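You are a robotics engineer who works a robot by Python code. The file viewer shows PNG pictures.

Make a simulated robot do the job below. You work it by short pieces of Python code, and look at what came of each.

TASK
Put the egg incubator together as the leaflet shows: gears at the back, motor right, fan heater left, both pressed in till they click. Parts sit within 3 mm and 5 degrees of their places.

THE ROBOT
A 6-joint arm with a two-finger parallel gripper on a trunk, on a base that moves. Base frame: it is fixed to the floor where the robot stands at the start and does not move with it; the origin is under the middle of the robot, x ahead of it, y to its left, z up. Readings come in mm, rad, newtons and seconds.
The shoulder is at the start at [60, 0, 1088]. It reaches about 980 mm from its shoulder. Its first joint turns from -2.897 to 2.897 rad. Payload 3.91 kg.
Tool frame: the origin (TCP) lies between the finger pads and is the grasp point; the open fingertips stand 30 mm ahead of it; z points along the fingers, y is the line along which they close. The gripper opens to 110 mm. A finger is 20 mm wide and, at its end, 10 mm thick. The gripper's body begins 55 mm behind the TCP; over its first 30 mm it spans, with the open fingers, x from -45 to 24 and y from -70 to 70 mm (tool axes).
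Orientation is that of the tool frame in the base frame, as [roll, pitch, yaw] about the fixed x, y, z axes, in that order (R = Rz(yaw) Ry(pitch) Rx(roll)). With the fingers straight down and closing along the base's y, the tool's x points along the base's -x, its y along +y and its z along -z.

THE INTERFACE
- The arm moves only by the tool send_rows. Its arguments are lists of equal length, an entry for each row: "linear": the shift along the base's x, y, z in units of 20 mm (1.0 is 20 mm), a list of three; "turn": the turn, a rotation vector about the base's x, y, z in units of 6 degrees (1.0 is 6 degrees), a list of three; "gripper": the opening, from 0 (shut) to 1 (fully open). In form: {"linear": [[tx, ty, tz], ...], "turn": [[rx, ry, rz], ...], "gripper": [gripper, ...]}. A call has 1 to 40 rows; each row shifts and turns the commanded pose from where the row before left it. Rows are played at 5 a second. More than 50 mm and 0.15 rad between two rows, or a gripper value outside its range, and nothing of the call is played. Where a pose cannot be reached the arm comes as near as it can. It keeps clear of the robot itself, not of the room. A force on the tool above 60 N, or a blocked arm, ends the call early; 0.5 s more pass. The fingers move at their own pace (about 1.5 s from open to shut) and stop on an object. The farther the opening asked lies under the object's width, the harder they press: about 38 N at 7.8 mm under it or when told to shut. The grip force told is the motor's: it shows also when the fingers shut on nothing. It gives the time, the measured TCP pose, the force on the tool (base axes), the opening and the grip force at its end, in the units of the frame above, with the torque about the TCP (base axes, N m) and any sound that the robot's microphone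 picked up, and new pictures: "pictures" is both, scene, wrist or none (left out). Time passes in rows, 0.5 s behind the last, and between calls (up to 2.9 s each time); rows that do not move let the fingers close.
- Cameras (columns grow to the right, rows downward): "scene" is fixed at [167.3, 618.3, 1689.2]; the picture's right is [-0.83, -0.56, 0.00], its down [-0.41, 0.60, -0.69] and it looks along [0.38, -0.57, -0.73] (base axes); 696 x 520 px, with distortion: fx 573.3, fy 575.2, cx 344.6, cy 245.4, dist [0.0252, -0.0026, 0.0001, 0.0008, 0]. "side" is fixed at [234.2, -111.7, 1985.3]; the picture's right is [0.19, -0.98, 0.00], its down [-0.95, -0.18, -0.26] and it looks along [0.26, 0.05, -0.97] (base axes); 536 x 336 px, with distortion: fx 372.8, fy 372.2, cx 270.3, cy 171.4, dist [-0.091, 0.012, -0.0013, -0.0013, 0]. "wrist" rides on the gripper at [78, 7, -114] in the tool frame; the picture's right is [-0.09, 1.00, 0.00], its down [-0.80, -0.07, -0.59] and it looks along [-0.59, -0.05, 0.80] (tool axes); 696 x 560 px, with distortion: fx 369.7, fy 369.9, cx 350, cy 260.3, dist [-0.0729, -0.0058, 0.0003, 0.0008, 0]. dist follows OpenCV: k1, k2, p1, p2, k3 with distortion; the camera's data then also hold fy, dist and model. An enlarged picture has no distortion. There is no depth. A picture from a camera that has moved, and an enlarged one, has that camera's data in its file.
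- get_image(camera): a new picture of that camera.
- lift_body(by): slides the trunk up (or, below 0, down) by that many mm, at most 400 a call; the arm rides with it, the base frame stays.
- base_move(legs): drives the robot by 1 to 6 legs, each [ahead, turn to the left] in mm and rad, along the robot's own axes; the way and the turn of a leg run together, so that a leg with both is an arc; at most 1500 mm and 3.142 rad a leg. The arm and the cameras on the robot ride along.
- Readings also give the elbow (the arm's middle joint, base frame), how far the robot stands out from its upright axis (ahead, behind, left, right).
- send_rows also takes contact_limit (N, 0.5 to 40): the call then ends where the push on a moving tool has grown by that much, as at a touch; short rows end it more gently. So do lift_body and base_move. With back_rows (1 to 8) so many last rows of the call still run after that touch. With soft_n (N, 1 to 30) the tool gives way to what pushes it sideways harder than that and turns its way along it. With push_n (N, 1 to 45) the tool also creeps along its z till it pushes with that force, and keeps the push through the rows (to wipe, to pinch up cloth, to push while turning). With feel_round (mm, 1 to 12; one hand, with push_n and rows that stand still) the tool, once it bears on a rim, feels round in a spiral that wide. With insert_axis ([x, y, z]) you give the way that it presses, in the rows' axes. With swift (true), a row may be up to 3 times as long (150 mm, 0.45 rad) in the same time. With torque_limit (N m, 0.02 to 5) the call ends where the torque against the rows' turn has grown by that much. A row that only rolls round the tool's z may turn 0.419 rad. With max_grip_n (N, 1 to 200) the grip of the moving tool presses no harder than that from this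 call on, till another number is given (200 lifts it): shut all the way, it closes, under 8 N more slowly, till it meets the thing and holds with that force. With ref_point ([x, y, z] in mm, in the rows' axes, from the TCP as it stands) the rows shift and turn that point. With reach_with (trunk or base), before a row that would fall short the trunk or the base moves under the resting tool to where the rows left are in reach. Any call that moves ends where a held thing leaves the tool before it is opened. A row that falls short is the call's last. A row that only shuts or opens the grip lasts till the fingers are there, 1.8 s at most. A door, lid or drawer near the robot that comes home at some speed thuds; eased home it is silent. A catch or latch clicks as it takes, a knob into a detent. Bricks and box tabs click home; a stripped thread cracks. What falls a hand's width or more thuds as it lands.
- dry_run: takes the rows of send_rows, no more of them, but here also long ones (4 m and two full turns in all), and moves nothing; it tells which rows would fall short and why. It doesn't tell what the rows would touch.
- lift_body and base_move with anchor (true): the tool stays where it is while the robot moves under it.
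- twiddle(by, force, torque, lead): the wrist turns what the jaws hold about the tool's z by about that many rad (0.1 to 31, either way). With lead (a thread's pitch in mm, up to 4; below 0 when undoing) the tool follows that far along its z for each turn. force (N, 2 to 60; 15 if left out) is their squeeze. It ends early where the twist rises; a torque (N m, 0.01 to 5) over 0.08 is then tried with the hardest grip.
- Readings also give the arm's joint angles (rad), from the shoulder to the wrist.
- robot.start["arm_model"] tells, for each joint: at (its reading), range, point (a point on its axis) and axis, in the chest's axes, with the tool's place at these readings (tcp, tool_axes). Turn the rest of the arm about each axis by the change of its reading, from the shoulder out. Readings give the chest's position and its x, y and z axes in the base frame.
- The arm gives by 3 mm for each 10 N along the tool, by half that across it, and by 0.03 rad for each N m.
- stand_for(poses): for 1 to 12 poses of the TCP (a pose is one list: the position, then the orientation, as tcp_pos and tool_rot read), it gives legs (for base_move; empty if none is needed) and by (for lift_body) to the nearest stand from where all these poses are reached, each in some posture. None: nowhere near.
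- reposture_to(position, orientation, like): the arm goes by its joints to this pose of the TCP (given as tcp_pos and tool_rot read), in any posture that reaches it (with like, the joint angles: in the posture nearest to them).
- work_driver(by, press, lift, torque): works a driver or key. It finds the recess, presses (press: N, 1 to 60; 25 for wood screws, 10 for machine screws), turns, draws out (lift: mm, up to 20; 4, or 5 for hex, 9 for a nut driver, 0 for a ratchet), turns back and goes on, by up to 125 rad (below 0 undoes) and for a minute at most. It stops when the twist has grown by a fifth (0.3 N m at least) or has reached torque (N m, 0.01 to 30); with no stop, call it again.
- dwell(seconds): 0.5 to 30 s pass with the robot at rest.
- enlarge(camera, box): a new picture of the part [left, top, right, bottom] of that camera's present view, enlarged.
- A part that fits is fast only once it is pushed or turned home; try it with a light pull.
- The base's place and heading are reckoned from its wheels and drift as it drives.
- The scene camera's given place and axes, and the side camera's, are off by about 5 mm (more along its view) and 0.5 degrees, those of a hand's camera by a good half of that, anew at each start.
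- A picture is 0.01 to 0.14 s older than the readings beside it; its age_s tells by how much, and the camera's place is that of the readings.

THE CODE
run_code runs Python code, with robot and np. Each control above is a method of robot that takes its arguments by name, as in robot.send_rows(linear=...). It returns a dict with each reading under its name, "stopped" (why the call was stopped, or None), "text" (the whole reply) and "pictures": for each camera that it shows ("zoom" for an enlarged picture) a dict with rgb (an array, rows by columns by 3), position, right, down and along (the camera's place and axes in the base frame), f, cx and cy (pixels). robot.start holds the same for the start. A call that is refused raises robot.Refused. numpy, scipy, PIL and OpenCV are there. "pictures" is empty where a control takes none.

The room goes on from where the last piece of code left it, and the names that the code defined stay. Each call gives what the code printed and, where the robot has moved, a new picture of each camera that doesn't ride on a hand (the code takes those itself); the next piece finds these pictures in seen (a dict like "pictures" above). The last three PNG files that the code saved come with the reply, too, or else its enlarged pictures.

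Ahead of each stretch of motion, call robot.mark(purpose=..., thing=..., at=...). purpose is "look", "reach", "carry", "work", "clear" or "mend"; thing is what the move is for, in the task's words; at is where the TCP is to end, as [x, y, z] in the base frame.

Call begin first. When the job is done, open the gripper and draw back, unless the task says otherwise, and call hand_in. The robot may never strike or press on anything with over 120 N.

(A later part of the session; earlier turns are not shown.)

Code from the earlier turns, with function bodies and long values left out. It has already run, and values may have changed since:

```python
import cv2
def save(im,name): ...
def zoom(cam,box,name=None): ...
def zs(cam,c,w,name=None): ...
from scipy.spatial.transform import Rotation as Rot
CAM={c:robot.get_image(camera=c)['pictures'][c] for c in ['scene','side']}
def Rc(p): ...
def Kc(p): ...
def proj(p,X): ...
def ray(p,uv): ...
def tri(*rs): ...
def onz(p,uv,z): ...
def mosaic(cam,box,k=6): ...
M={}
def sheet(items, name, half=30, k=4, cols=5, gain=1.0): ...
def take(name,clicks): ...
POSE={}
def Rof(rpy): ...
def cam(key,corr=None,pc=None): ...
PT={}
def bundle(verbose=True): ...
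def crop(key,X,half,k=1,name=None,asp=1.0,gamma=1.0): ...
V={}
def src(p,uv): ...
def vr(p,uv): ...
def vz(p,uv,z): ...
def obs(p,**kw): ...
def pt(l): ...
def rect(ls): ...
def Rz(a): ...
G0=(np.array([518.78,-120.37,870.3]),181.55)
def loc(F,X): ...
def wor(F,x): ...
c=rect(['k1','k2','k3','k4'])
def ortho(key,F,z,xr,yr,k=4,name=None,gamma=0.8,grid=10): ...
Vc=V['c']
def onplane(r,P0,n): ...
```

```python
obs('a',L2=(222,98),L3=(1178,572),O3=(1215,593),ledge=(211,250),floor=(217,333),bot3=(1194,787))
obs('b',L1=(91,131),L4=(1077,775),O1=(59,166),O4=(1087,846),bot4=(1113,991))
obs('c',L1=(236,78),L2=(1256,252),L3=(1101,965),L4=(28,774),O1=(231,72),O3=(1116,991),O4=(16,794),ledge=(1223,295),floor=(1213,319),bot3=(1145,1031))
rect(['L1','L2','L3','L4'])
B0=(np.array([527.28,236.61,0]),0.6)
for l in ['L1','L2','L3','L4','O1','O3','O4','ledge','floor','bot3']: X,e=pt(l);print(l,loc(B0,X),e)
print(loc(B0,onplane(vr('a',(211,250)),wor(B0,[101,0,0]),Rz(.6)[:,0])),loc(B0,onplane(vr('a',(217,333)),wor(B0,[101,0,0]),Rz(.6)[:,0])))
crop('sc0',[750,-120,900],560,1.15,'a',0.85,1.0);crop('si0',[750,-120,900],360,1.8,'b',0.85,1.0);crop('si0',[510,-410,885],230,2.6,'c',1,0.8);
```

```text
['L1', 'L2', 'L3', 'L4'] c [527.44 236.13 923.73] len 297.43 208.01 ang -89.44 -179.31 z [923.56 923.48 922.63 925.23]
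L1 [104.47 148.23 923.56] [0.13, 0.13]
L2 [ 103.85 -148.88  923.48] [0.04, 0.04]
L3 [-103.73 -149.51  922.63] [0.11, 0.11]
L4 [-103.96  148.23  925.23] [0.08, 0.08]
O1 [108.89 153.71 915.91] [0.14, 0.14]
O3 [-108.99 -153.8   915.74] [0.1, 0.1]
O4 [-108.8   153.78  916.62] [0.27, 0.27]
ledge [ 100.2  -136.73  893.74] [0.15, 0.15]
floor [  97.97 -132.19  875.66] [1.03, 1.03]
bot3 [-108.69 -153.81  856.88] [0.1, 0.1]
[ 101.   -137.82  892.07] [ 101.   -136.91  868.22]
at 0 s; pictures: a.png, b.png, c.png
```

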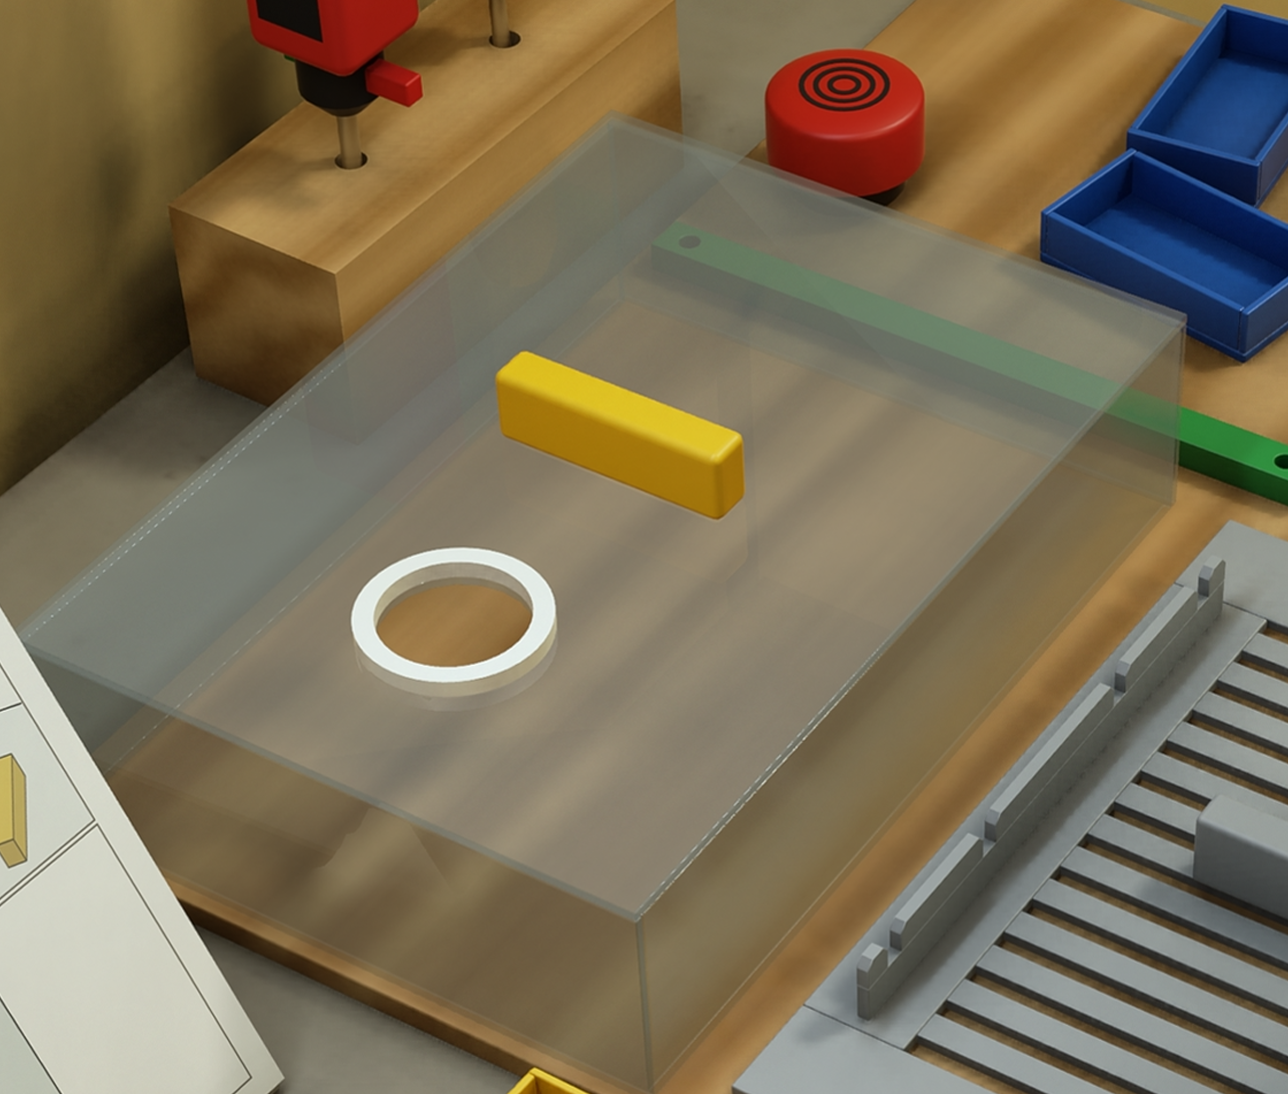

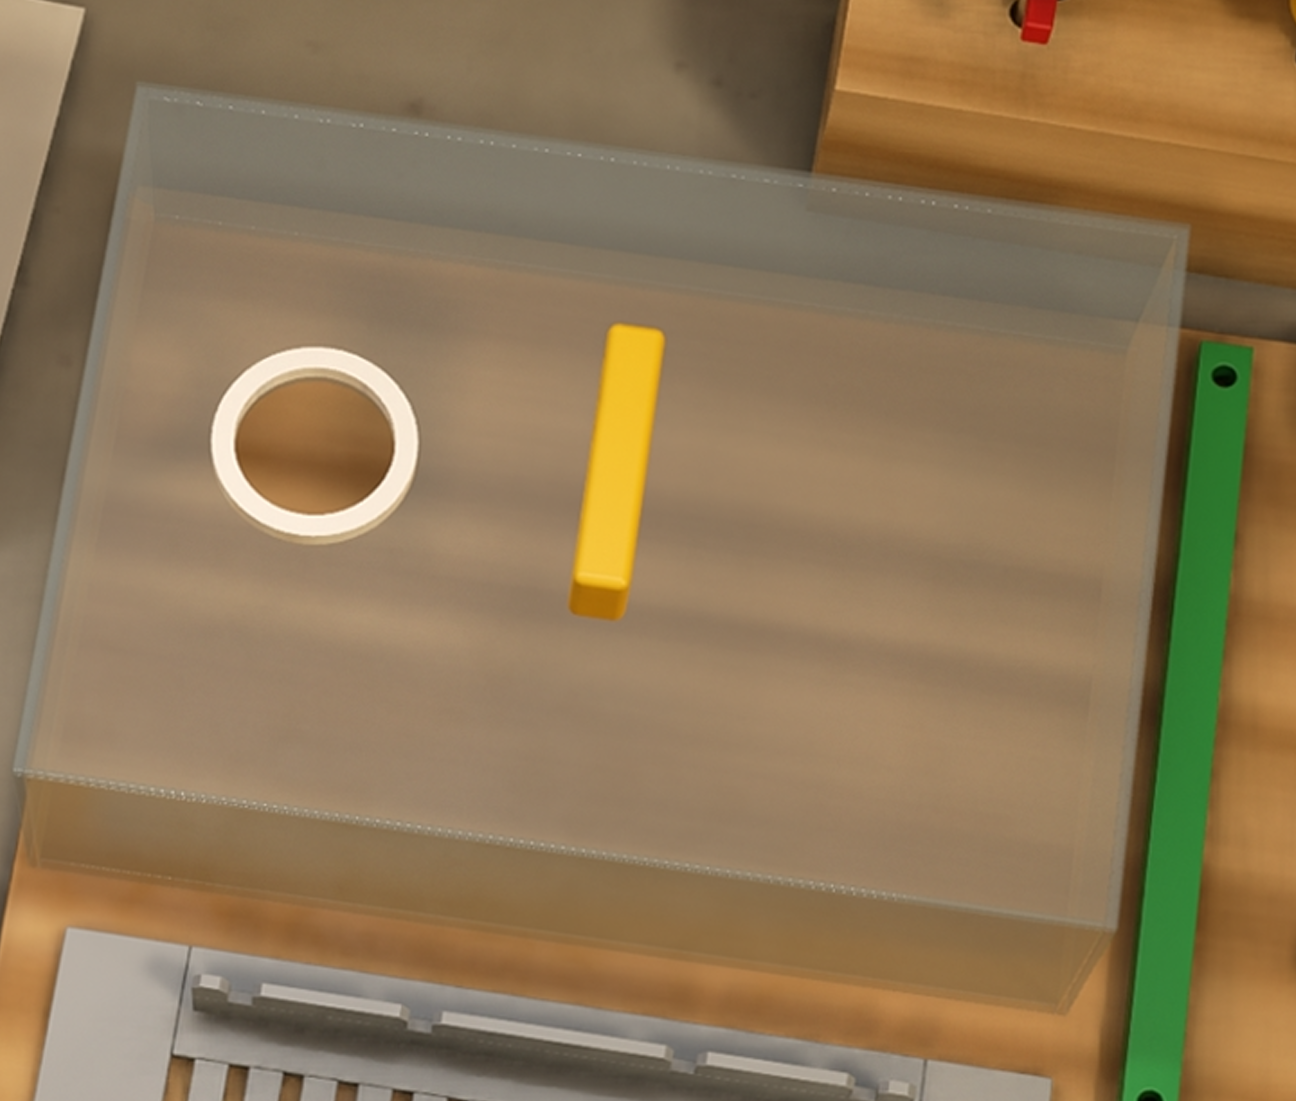

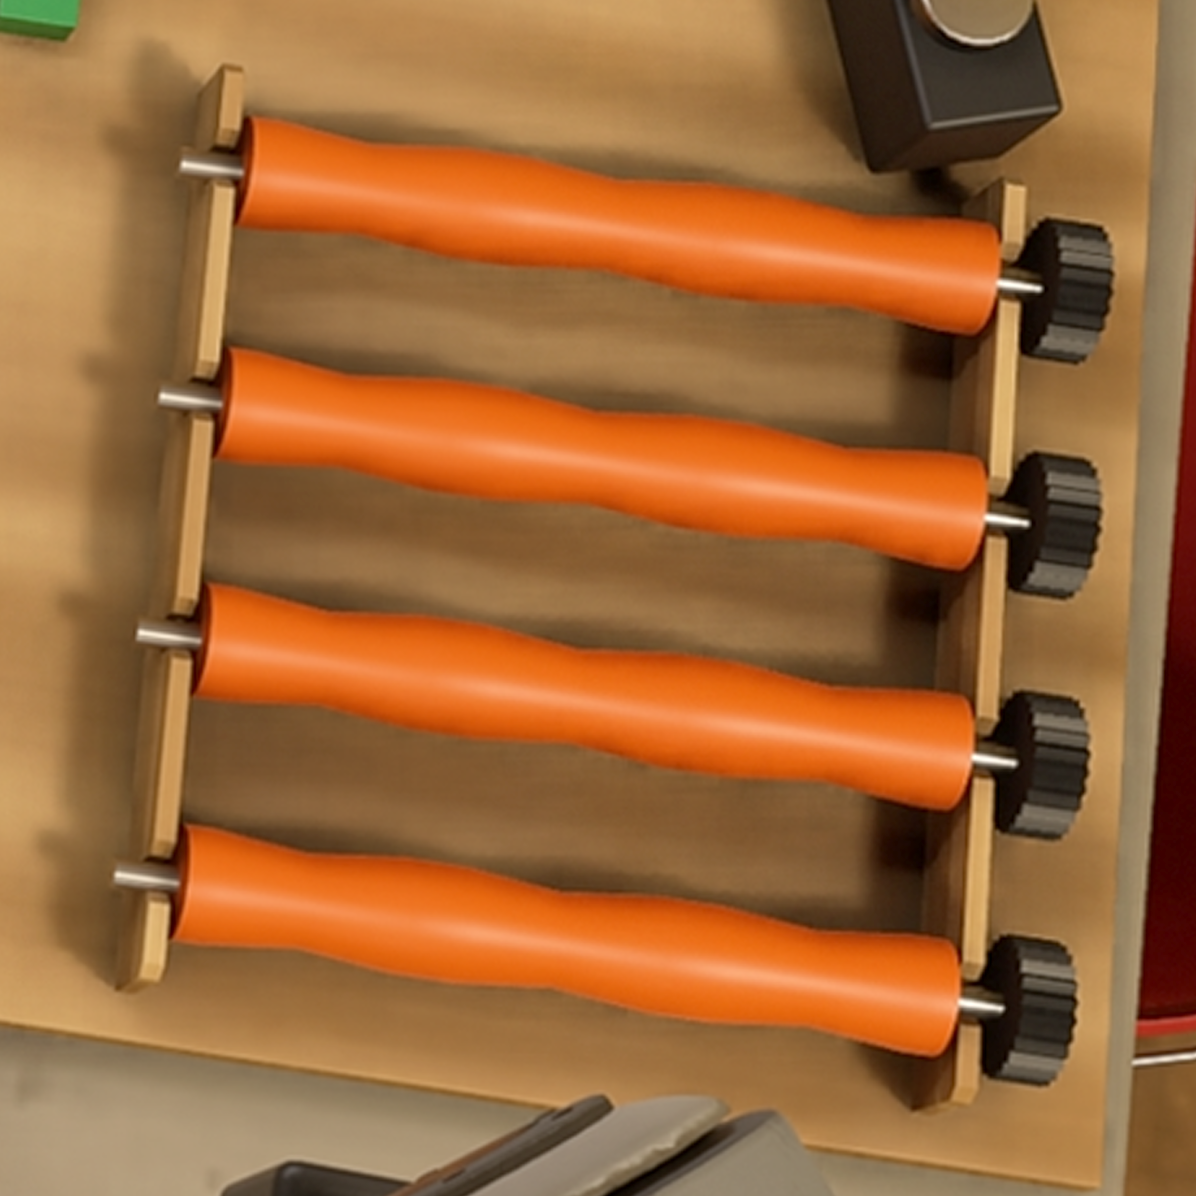

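```python
obs('a',D2=(611,111),D3=(1187,315),D4=(638,914),D1=(17,637),ring=(454,614),H1=(496,376),H2=(524,349),H3=(745,434),H4=(722,464),D3b=(1175,503))
obs('b',D1=(138,83),D2=(1190,226),D3=(1117,929),D4=(13,770),ring=(315,442),H1=(610,323),H2=(666,330),H3=(629,583),H4=(573,576),D3b=(1068,1014))
c=rect(['D1','D2','D3','D4']);rect(['H1','H2','H3','H4']);print(pt('ring'),pt('D3b'))
print('ring dia',np.linalg.norm(vz('b',(235,442),PT['ring'][2])-vz('b',(395,442),PT['ring'][2])),np.linalg.norm(vz('b',(211,442),PT['ring'][2])-vz('b',(418,442),PT['ring'][2])))
print('bar w',vz('b',(1202,343),877.6),vz('b',(1253,349),877.6))
zr=884.5
for a,b in [((116,875),(1000,1009)),((137,631),(1014,762)),((160,396),(1027,521)),((182,162),(1040,287))]:
    A=vz('c',a,zr);B=vz('c',b,zr);print(A,B,np.linalg.norm(A-B),np.degrees(np.arctan2(*(B-A)[[1,0]])))
F=(PT['s1'],-87.83)
ortho('si0',F,0,[-10,200],[-25,70],k=5,name='a')
# leaflet top right corner and bottom right
for k in ['scene','side']:
    M[k+'_full']=dict(CAM[k],cam=k)
for a,b in [((175,116),(244,17)),((257,254),(238,107)),((77,420),(112,83))]:
    print(tri(ray(cam('scene_full'),a),ray(cam('side_full'),b)))
print('drivers',tri(ray(cam('scene_full'),(259,57)),ray(cam('side_full'),(347,26))),tri(ray(cam('scene_full'),(283,53)),ray(cam('side_full'),(373,40))))
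```

```text
['D1', 'D2', 'D3', 'D4'] c [ 745.48 -107.18  941.55] len 306.06 215.67 ang -87.74 -177.9 z [941.98 940.97 941.53 941.74]
['H1', 'H2', 'H3', 'H4'] c [ 745.93 -107.14  965.6 ] len 15.51 78.47 ang -84.27 -177.9 z [965.76 965.07 965.61 965.97]
(array([742.87, -22.14, 947.38]), [0.03, 0.03]) (array([ 643.99, -264.8 ,  865.68]), [0.19, 0.19])
ring dia 45.02323310267282 58.2488392361404
bar w [ 859.  -273.5  877.6] [ 859.88 -288.89  877.6 ]
[ 439.91 -326.28  884.5 ] [ 445.87 -492.96  884.5 ] 166.79557935624098 -87.95335807490518
[ 487.23 -324.15  884.5 ] [ 493.29 -491.31  884.5 ] 167.27092906738577 -87.92686866691244
[ 533.91 -322.59  884.5 ] [ 540.55 -489.54  884.5 ] 167.08461100846003 -87.72139716477979
[ 581.35 -320.83  884.5 ] [ 587.45 -487.86  884.5 ] 167.14136302098422 -87.90780108007309
(array([ 876.45,   84.04, 1122.97]), [2.37, 2.37])
(array([724.99,  90.54, 865.9 ]), [0.06, 0.06])
(array([719.05, 512.12, 895.1 ]), [3.01, 3.01])
drivers (array([ 928.88, -199.67, 1086.92]), [2.9, 2.9]) (array([ 927.19, -282.03, 1055.63]), [2.41, 2.41])
at 0 s; pictures: a.png
```

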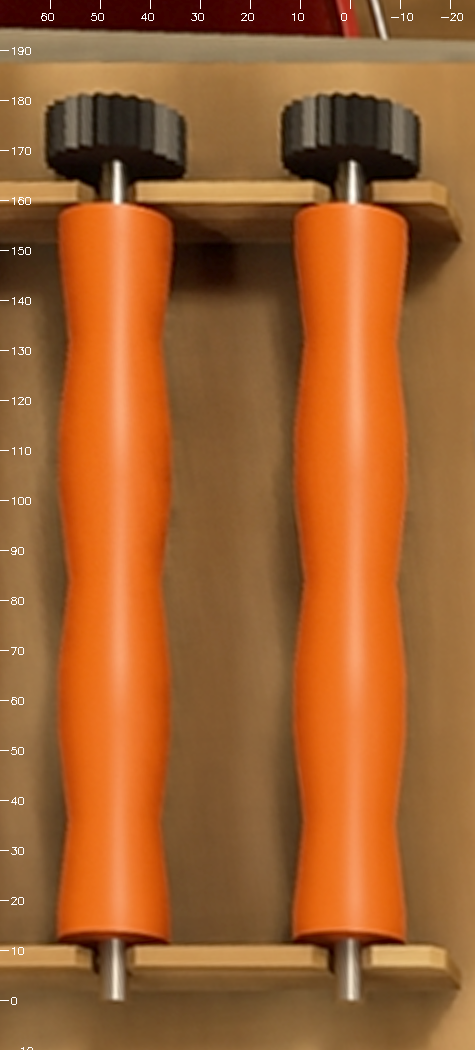

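```python
tcp,R=POSE['w0']
def T2W(pose,x): return np.array(x,float)@pose[1].T+pose[0]
def vproj(p,X):
    uv=proj(cam(p['src']),X);return uv*p['A'][0,0]+p['A'][:,2]
def draw(name,polys,col=(0,255,0),closed=True,out=None):
    p=V[name];im=p.setdefault('ov',p['rgb'].copy())
    for P in polys:
        uv=vproj(p,P)
        if len(uv)==1: cv2.circle(im,tuple((uv[0]*16).round().astype(int)),48,col,1,cv2.LINE_AA,4)
        else: cv2.polylines(im,[(uv*16).round().astype(np.int32)],closed,col,1,cv2.LINE_AA,4)
    save(im,(out or name)+'.png')
crop('sc0',tcp+[0,30,20],200,2.5,'a',1.1,0.6)
fp=[T2W(POSE['w0'],[[-10,s*55,30],[10,s*55,30],[10,s*55,-30],[-10,s*55,-30]]) for s in (1,-1)]+[T2W(POSE['w0'],[[-10,s*55,30],[10,s*55,30],[10,s*65,30],[-10,s*65,30]]) for s in (1,-1)]
draw('a',fp)
M['w0b']=mosaic('wrist',[50,150,696,380],k=2)
crop('w0b',tcp+[0,0,0],700,1,'b',0.45,0.5);draw('b',fp)
crop('si0',tcp+[0,30,20],120,4,'c',1,0.6);draw('c',fp)
```

```text
at 0 s; pictures: a.png, b.png, c.png
```

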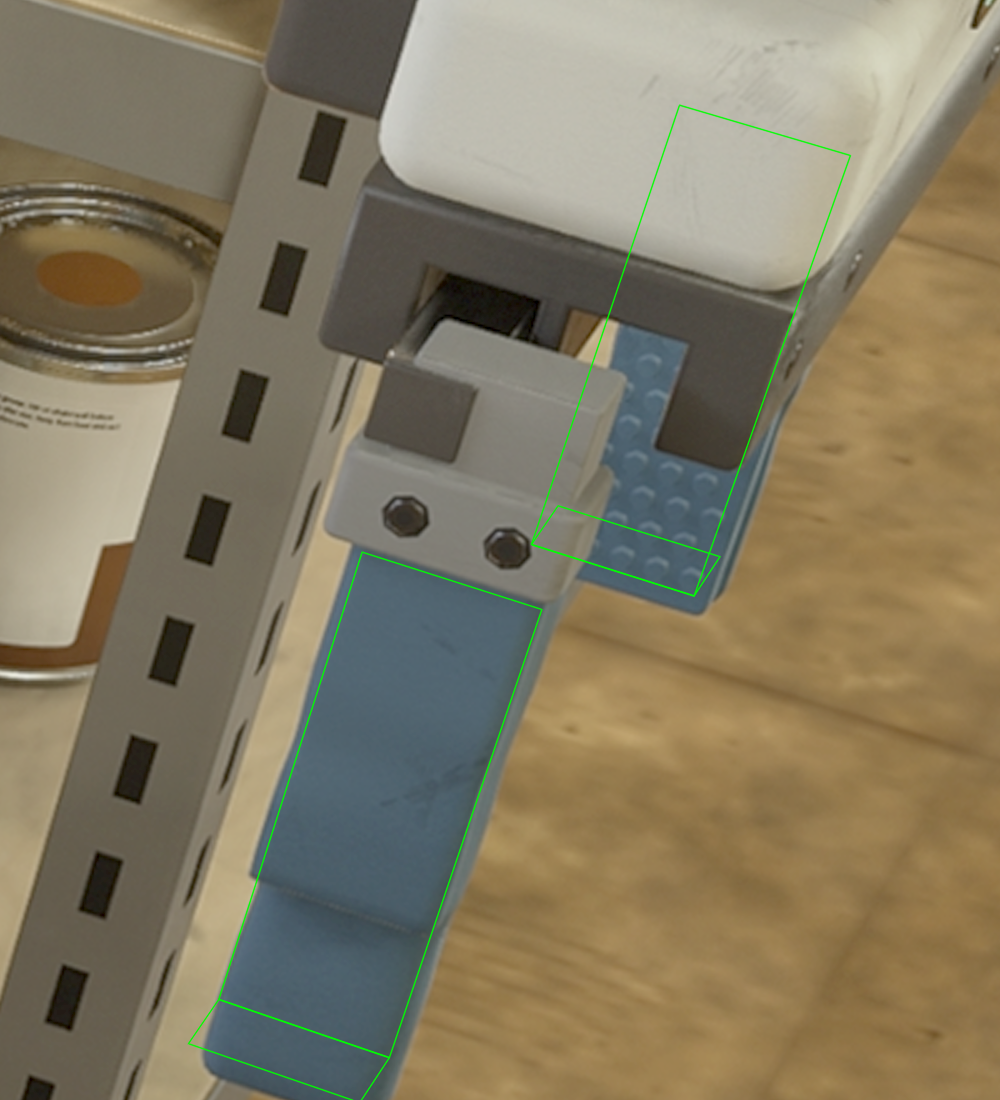

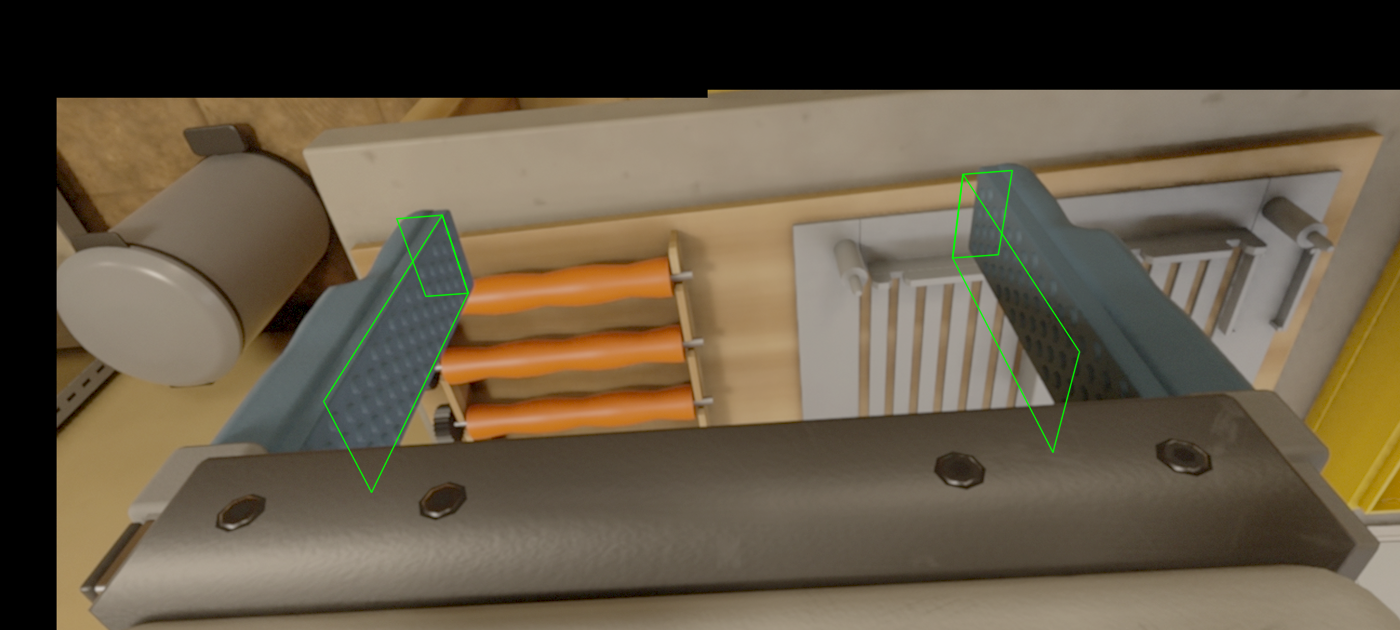

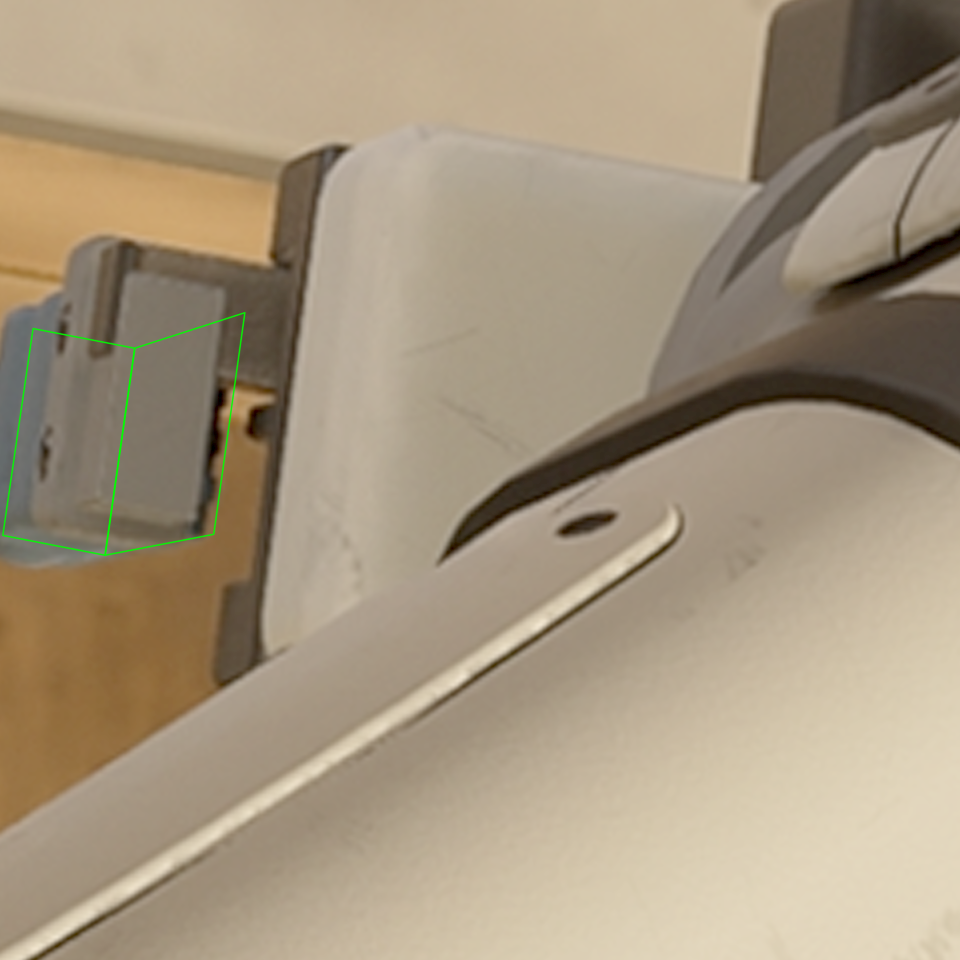

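```python
R0=np.diag([-1.,1,-1])
def Rt(psi): return Rz(psi)@R0
def rpy(R): return Rot.from_matrix(R).as_euler('xyz').tolist()
poses=[([731.5,-455.7,903],-82),([702,-370,903],-7.6),([527,298,906],-89),([519,-120,903],-178.4),([527,236,1030],0),([443,-409,908],-88),([733,-286,899],2),([637,-463,910],-71),([745,-107,975],2),([832,-352,912],-20),([832,-352,1030],-20),([609,236,1000],-89)]
r=robot.stand_for(poses=[list(p)+rpy(Rt(a)) for p,a in poses]);print(r['text'])
for p,a in poses:
    print(p,a,robot.stand_for(poses=[list(p)+rpy(Rt(a))])['text'])
zs('scene',(480,420),260,'a.png');zs('side',(240,270),200,'b.png');zs('wrist',(450,100),300,'c.png');
```

```text
legs: [[0.0, -1.25], [237.2, 0.0], [0.0, 1.25]]
by: 0.0
[731.5, -455.7, 903] -82 legs: [[0.0, -1.326], [309.2, 0.0], [0.0, 1.326]]
by: 0.0
[702, -370, 903] -7.6 legs: [[0.0, -1.107], [167.7, 0.0], [0.0, 1.107]]
by: 0.0
[527, 298, 906] -89 legs: []
by: 0.0
[519, -120, 903] -178.4 legs: []
by: 0.0
[527, 236, 1030] 0 legs: []
by: 0.0
[443, -409, 908] -88 legs: []
by: 0.0
[733, -286, 899] 2 legs: [[0.0, -1.107], [167.7, 0.0], [0.0, 1.107]]
by: 0.0
[637, -463, 910] -71 legs: [[0.0, -1.107], [167.7, 0.0], [0.0, 1.107]]
by: 0.0
[745, -107, 975] 2 legs: [[0.0, -0.785], [106.1, 0.0], [0.0, 0.785]]
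by: 0.0
[832, -352, 912] -20 legs: [[0.0, -1.326], [309.2, 0.0], [0.0, 1.326]]
by: 0.0
[832, -352, 1030] -20 legs: [[0.0, -1.326], [309.2, 0.0], [0.0, 1.326]]
by: 0.0
[609, 236, 1000] -89 legs: []
by: 0.0
at 0 s; pictures: scene, side, a.png, b.png, c.png
```

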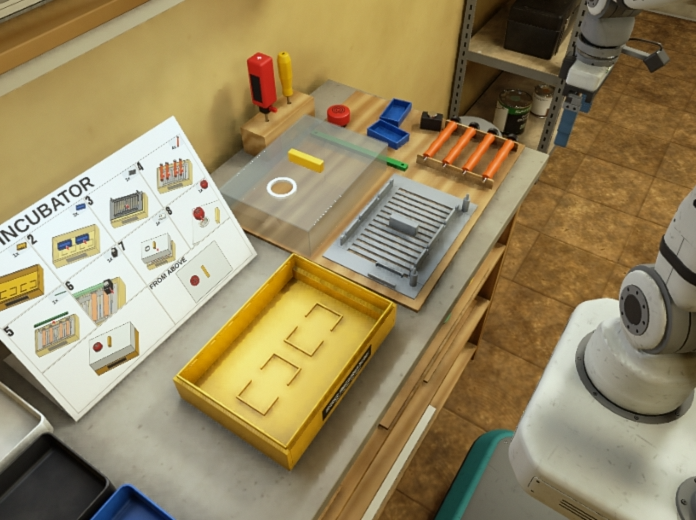

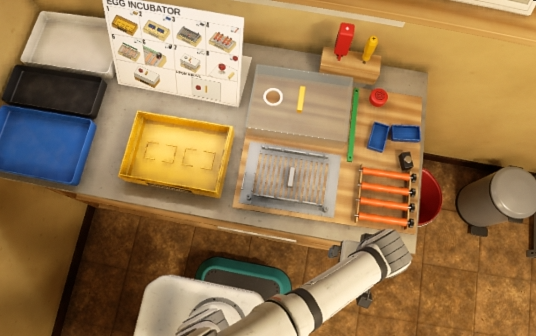

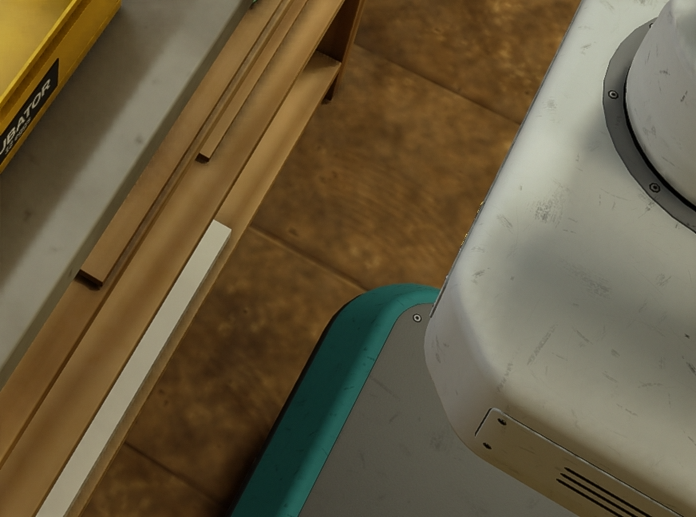

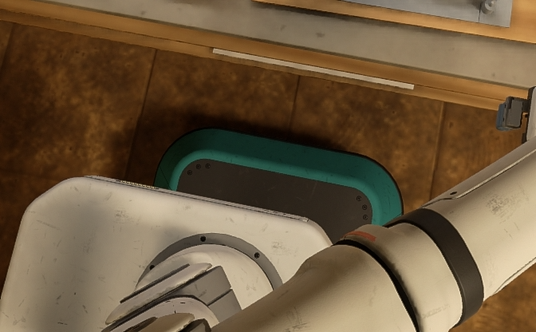

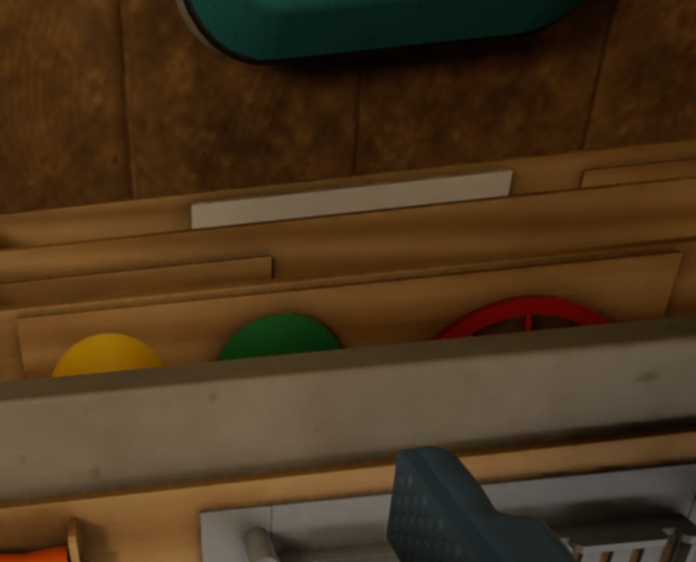

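```python
M['t1']=dict(zs('scene',(480,420),260),cam='scene');M['t2']=dict(zs('side',(240,270),200),cam='side');M['t3']=dict(zs('wrist',(450,100),300),cam='wrist')
print('white strip right end',tri(ray(cam('t1'),(231,229)),ray(cam('t2'),(414,89)),ray(cam('t3'),(192,205))))
print('white strip left end',tri(ray(cam('t2'),(213,53)),ray(cam('t3'),(512,171))))
print('shelf',tri(ray(cam('t1'),(208,157)),ray(cam('t3'),(271,258))))
print('leg foot',onz(cam('t1'),(331,101),0))
for z in [100,200,300]:
    print(z,[onz(cam('t2'),uv,z)[:2] for uv in [(153,185),(162,158),(185,136),(215,128),(290,140),(365,156),(390,175),(403,205)]])
    print(z,[onz(cam('t1'),uv,z)[:2] for uv in [(225,515),(275,420),(330,322),(365,292),(400,283),(435,288)]])
    print(z,[onz(cam('t3'),uv,z)[:2] for uv in [(178,3),(205,45),(260,63),(500,38),(545,25),(580,2)]])
# reach limit
for d in [720,740,750,760,770]:
    a=np.radians(-30);P=np.array([60+d*np.cos(a),d*np.sin(a),910])
    print(d,robot.dry_run(linear=[((P-tcp)/20).tolist()],turn=[[0,0,0]],gripper=[1])['text'])
```

```text
white strip right end (array([ 395.68, -209.36,  104.75]), [1.63, 0.48, 1.87])
white strip left end (array([390.91, 191.74, 101.97]), [0.03, 0.03])
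shelf (array([ 417.22, -145.09,  335.36]), [0.74, 0.74])
leg foot [ 388.51 -490.72    0.  ]
100 [array([125.22, 248.65]), array([176.92, 243.57]), array([225.25, 209.62]), array([250.82, 155.99]), array([255.9 ,   8.68]), array([ 253.62, -139.02]), array([ 228.  , -192.41]), array([ 178.67, -226.28])]
100 [array([261.77,  63.5 ]), array([262.22, -47.41]), array([ 259.68, -173.95]), array([ 242.42, -225.85]), array([ 214.89, -256.41]), array([ 180.88, -272.  ])]
100 [array([ 189.51, -219.1 ]), array([ 230.43, -189.3 ]), array([ 253.02, -125.32]), array([253.42, 150.21]), array([245.71, 199.12]), array([227.98, 233.59])]
200 [array([131.2, 229.5]), array([180.14, 224.7 ]), array([225.92, 192.55]), array([250.12, 141.77]), array([254.93,   2.28]), array([ 252.78, -137.58]), array([ 228.52, -188.13]), array([ 181.8, -220.2])]
200 [array([255.59,  98.44]), array([256.01,  -5.5 ]), array([ 253.63, -124.09]), array([ 237.45, -172.73]), array([ 211.66, -201.37]), array([ 179.78, -215.98])]
200 [array([ 192.62, -225.93]), array([ 229.94, -198.75]), array([ 250.55, -140.4 ]), array([250.91, 110.87]), array([243.87, 155.48]), array([227.71, 186.91])]
300 [array([137.17, 210.36]), array([183.37, 205.83]), array([226.58, 175.48]), array([249.43, 127.55]), array([253.97,  -4.12]), array([ 251.93, -136.13]), array([ 229.04, -183.85]), array([ 184.94, -214.12])]
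300 [array([249.41, 133.38]), array([249.81,  36.41]), array([247.58, -74.23]), array([ 232.49, -119.61]), array([ 208.42, -146.33]), array([ 178.68, -159.96])]
300 [array([ 195.73, -232.76]), array([ 229.45, -208.2 ]), array([ 248.07, -155.48]), array([248.4 ,  71.53]), array([242.04, 111.83]), array([227.44, 140.24])]
720 every row is in reach
740 every row is in reach
750 every row is in reach
760 every row is in reach
770 every row is in reach
at 0 s; pictures: scene, side, 114_zoom.png, 115_zoom.png, 116_zoom.png
```

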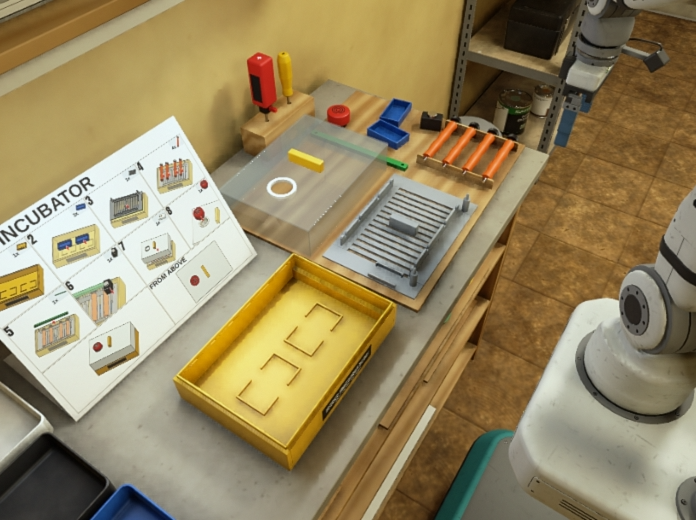

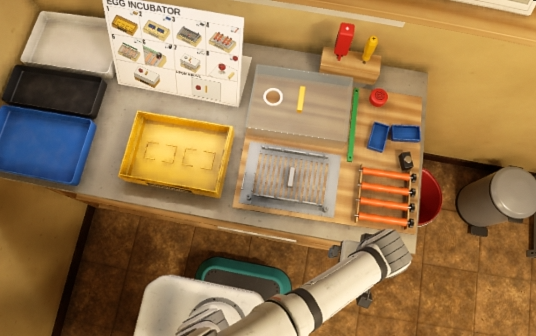

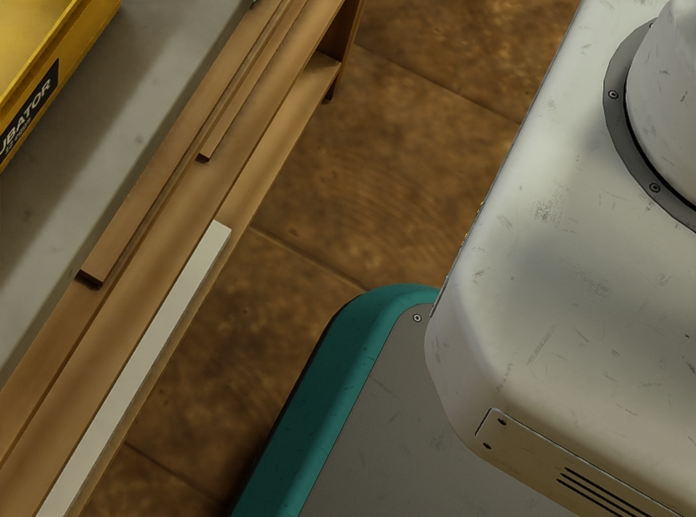

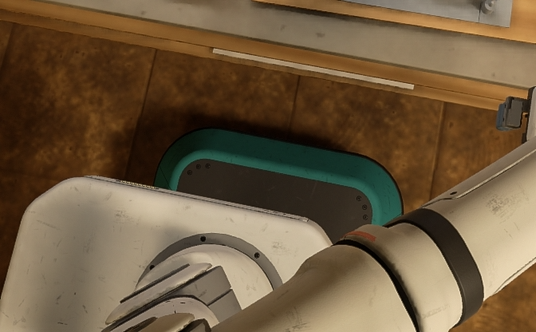

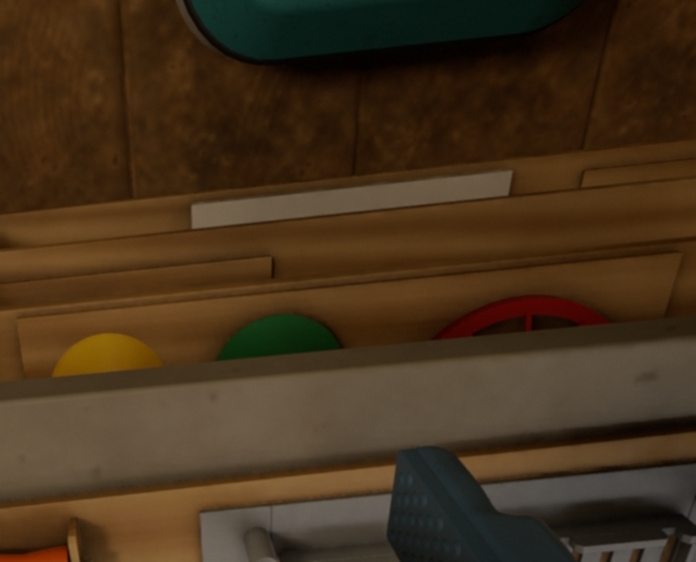

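```python
robot.mark(purpose='reach',thing='first blue tray',at=[731.5,-455.7,903])
r=robot.base_move(legs=[[100,0]]);print(r['text']);LAST=r
```

```text
t: 1.5
tcp_pos: [403.7, -305.5, 1124.6]
tool_rot: [3.141, 0.001, 3.14]
wrist_force: [-0.6, -0.2, -0.6]
ft_torque: [-0.02, 0.0, -0.04]
gripper_width: 110.0
finger_force: 0.0
joint angles: [0.899, 0.037, 0.0, 2.073, 0.0, 1.031, -0.899]
elbow: [193.1, -42.7, 1484.5]
trunk travel left (down, up): [-513.0, 97.0]
robot x, y, heading: [99.5, 1.1, -0.0]
stands out: [360.0, 260.0, 263.0, 375.0]
chest position: [101.6, -0.4, 1087.5]
chest axes: [[1.0, -0.0019, -0.0007], [0.0019, 1.0, 0.0], [0.0007, 0.0, 1.0]]
at 1 s; pictures: scene, side
```

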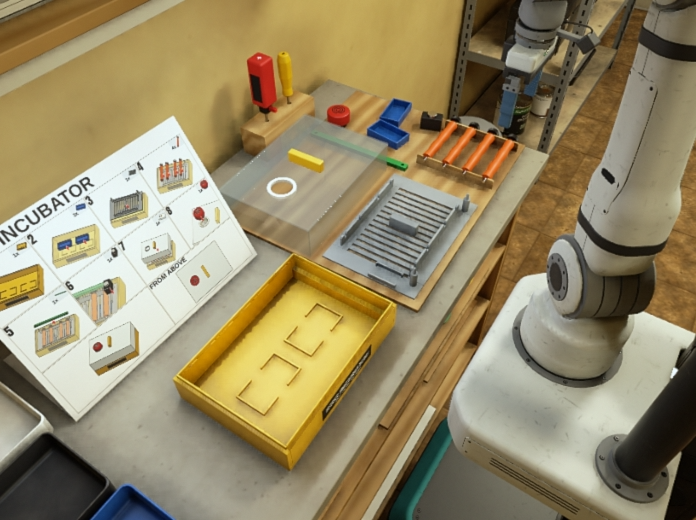

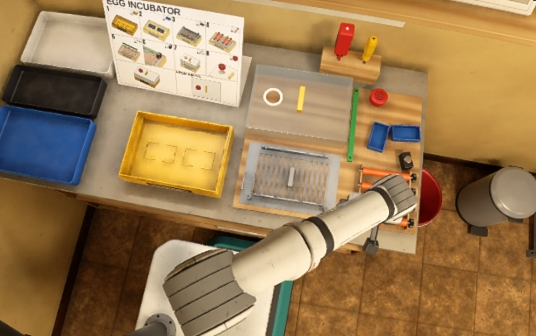

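```python
STOP={}
def newstop(r):
    i=len(STOP);STOP[i]=dict(p=np.array(r['tcp_pos'],float),R=Rof(r['tool_rot']),w=float(r['gripper_width']),q=np.array(r['joint angles']));return i
newstop(robot.start);newstop(LAST)
for k in ['w0','w0b','sc0','si0']: M[k]['stop']=0
def shot(cam_,box,k,key=None):
    i=len(STOP)-1;key=key or {'wrist':'w','scene':'sc','side':'si'}[cam_]+str(i)
    M[key]=mosaic(cam_,box,k);M[key]['stop']=i
    if cam_=='wrist': STOP[i]['cp']=np.array(M[key]['position']);STOP[i]['cR']=Rot.from_matrix(Rc(M[key]).T).as_matrix()
    return key
STOP[0]['cp']=np.array(M['w0']['position']);STOP[0]['cR']=Rot.from_matrix(Rc(M['w0']).T).as_matrix()
shot('wrist',[80,60,696,370],3);shot('scene',[470,20,586,140],6)
for i in STOP:
    s=STOP[i];print((s['cp']-s['p'])@s['R'],Rot.from_matrix(s['R'].T@s['cR']).as_rotvec(degrees=True))
tcp=STOP[1]['p']
crop('w1',tcp+[0,10,-20],1000,0.7,'a',0.5,0.6);crop('sc1',tcp+[0,30,30],230,2.2,'b',1.1,0.6);
```

```text
[  77.89    8.62 -112.77] [-27.65 -30.19  91.44]
[  77.5     7.64 -111.77] [-27.48 -30.17  91.55]
at 1 s; pictures: a.png, b.png
```

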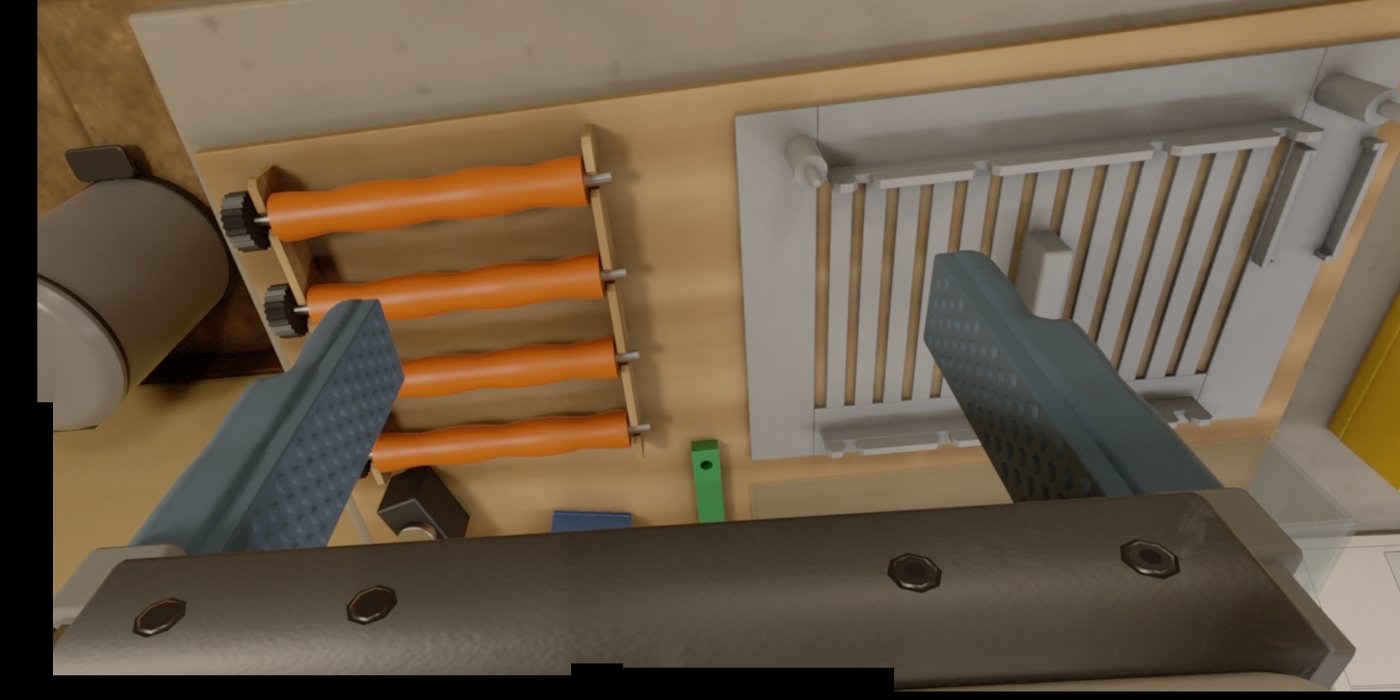

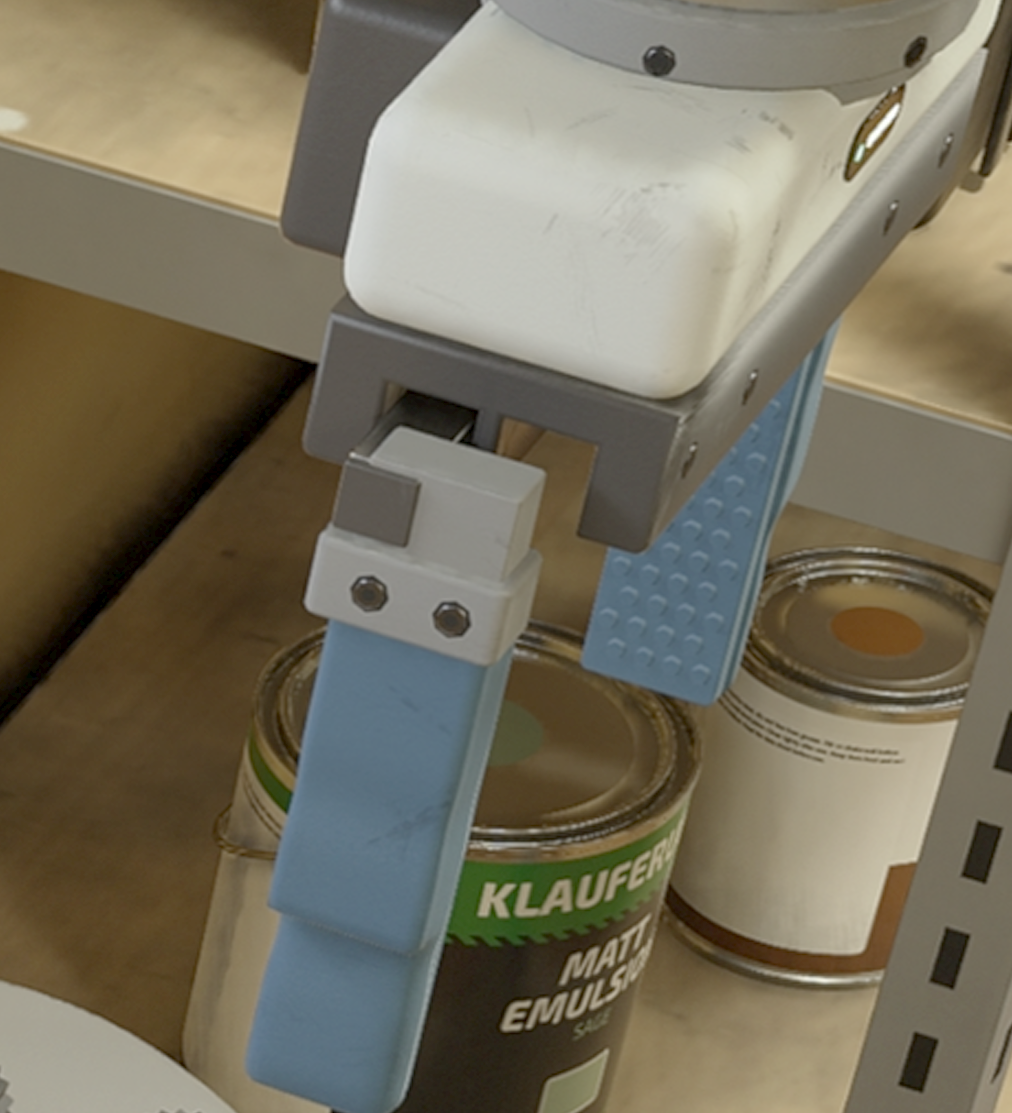

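```python
obs('b',TS4=(690,460),TS3=(752,386),TS2=(893,216),TS1=(947,150),TFmp=(716,707),TFmm=(580,667),TCpm=(369,593),TCpp=(451,618))
p_=crop('sc0',POSE['w0'][0]+[0,30,20],200,2.5,None,1.1,0.6)
obs(p_,TCpm=(405,516),TCpp=(507,548),TS4=(795,355),TS3=(854,268),TFmp=(704,617))
it=dict(TS1=(160,617),TS2=(371,604),TS3=(915,572),TS4=(1150,558),TFmp=(379,299),TFmm=(405,378),TFpp=(935,254),TFpm=(923,339),gNR=(735,116),gFR=(751,460),gFL=(1254,416),pinR=(815,184),hole1=(706,464),s1=(611,177),s2=(626,273),s3=(639,355),s4=(650,427),bNR=(194,154),m4=(413,496),m3=(378,514))
sheet([(l,'w1',src(V['a'],v)) for l,v in it.items()],'a',half=48,k=2.5) if False else sheet([(l,'w1',src(V['a'],v)) for l,v in it.items()],'a',half=40,k=3)
```

```text
at 1 s; pictures: a.png
```

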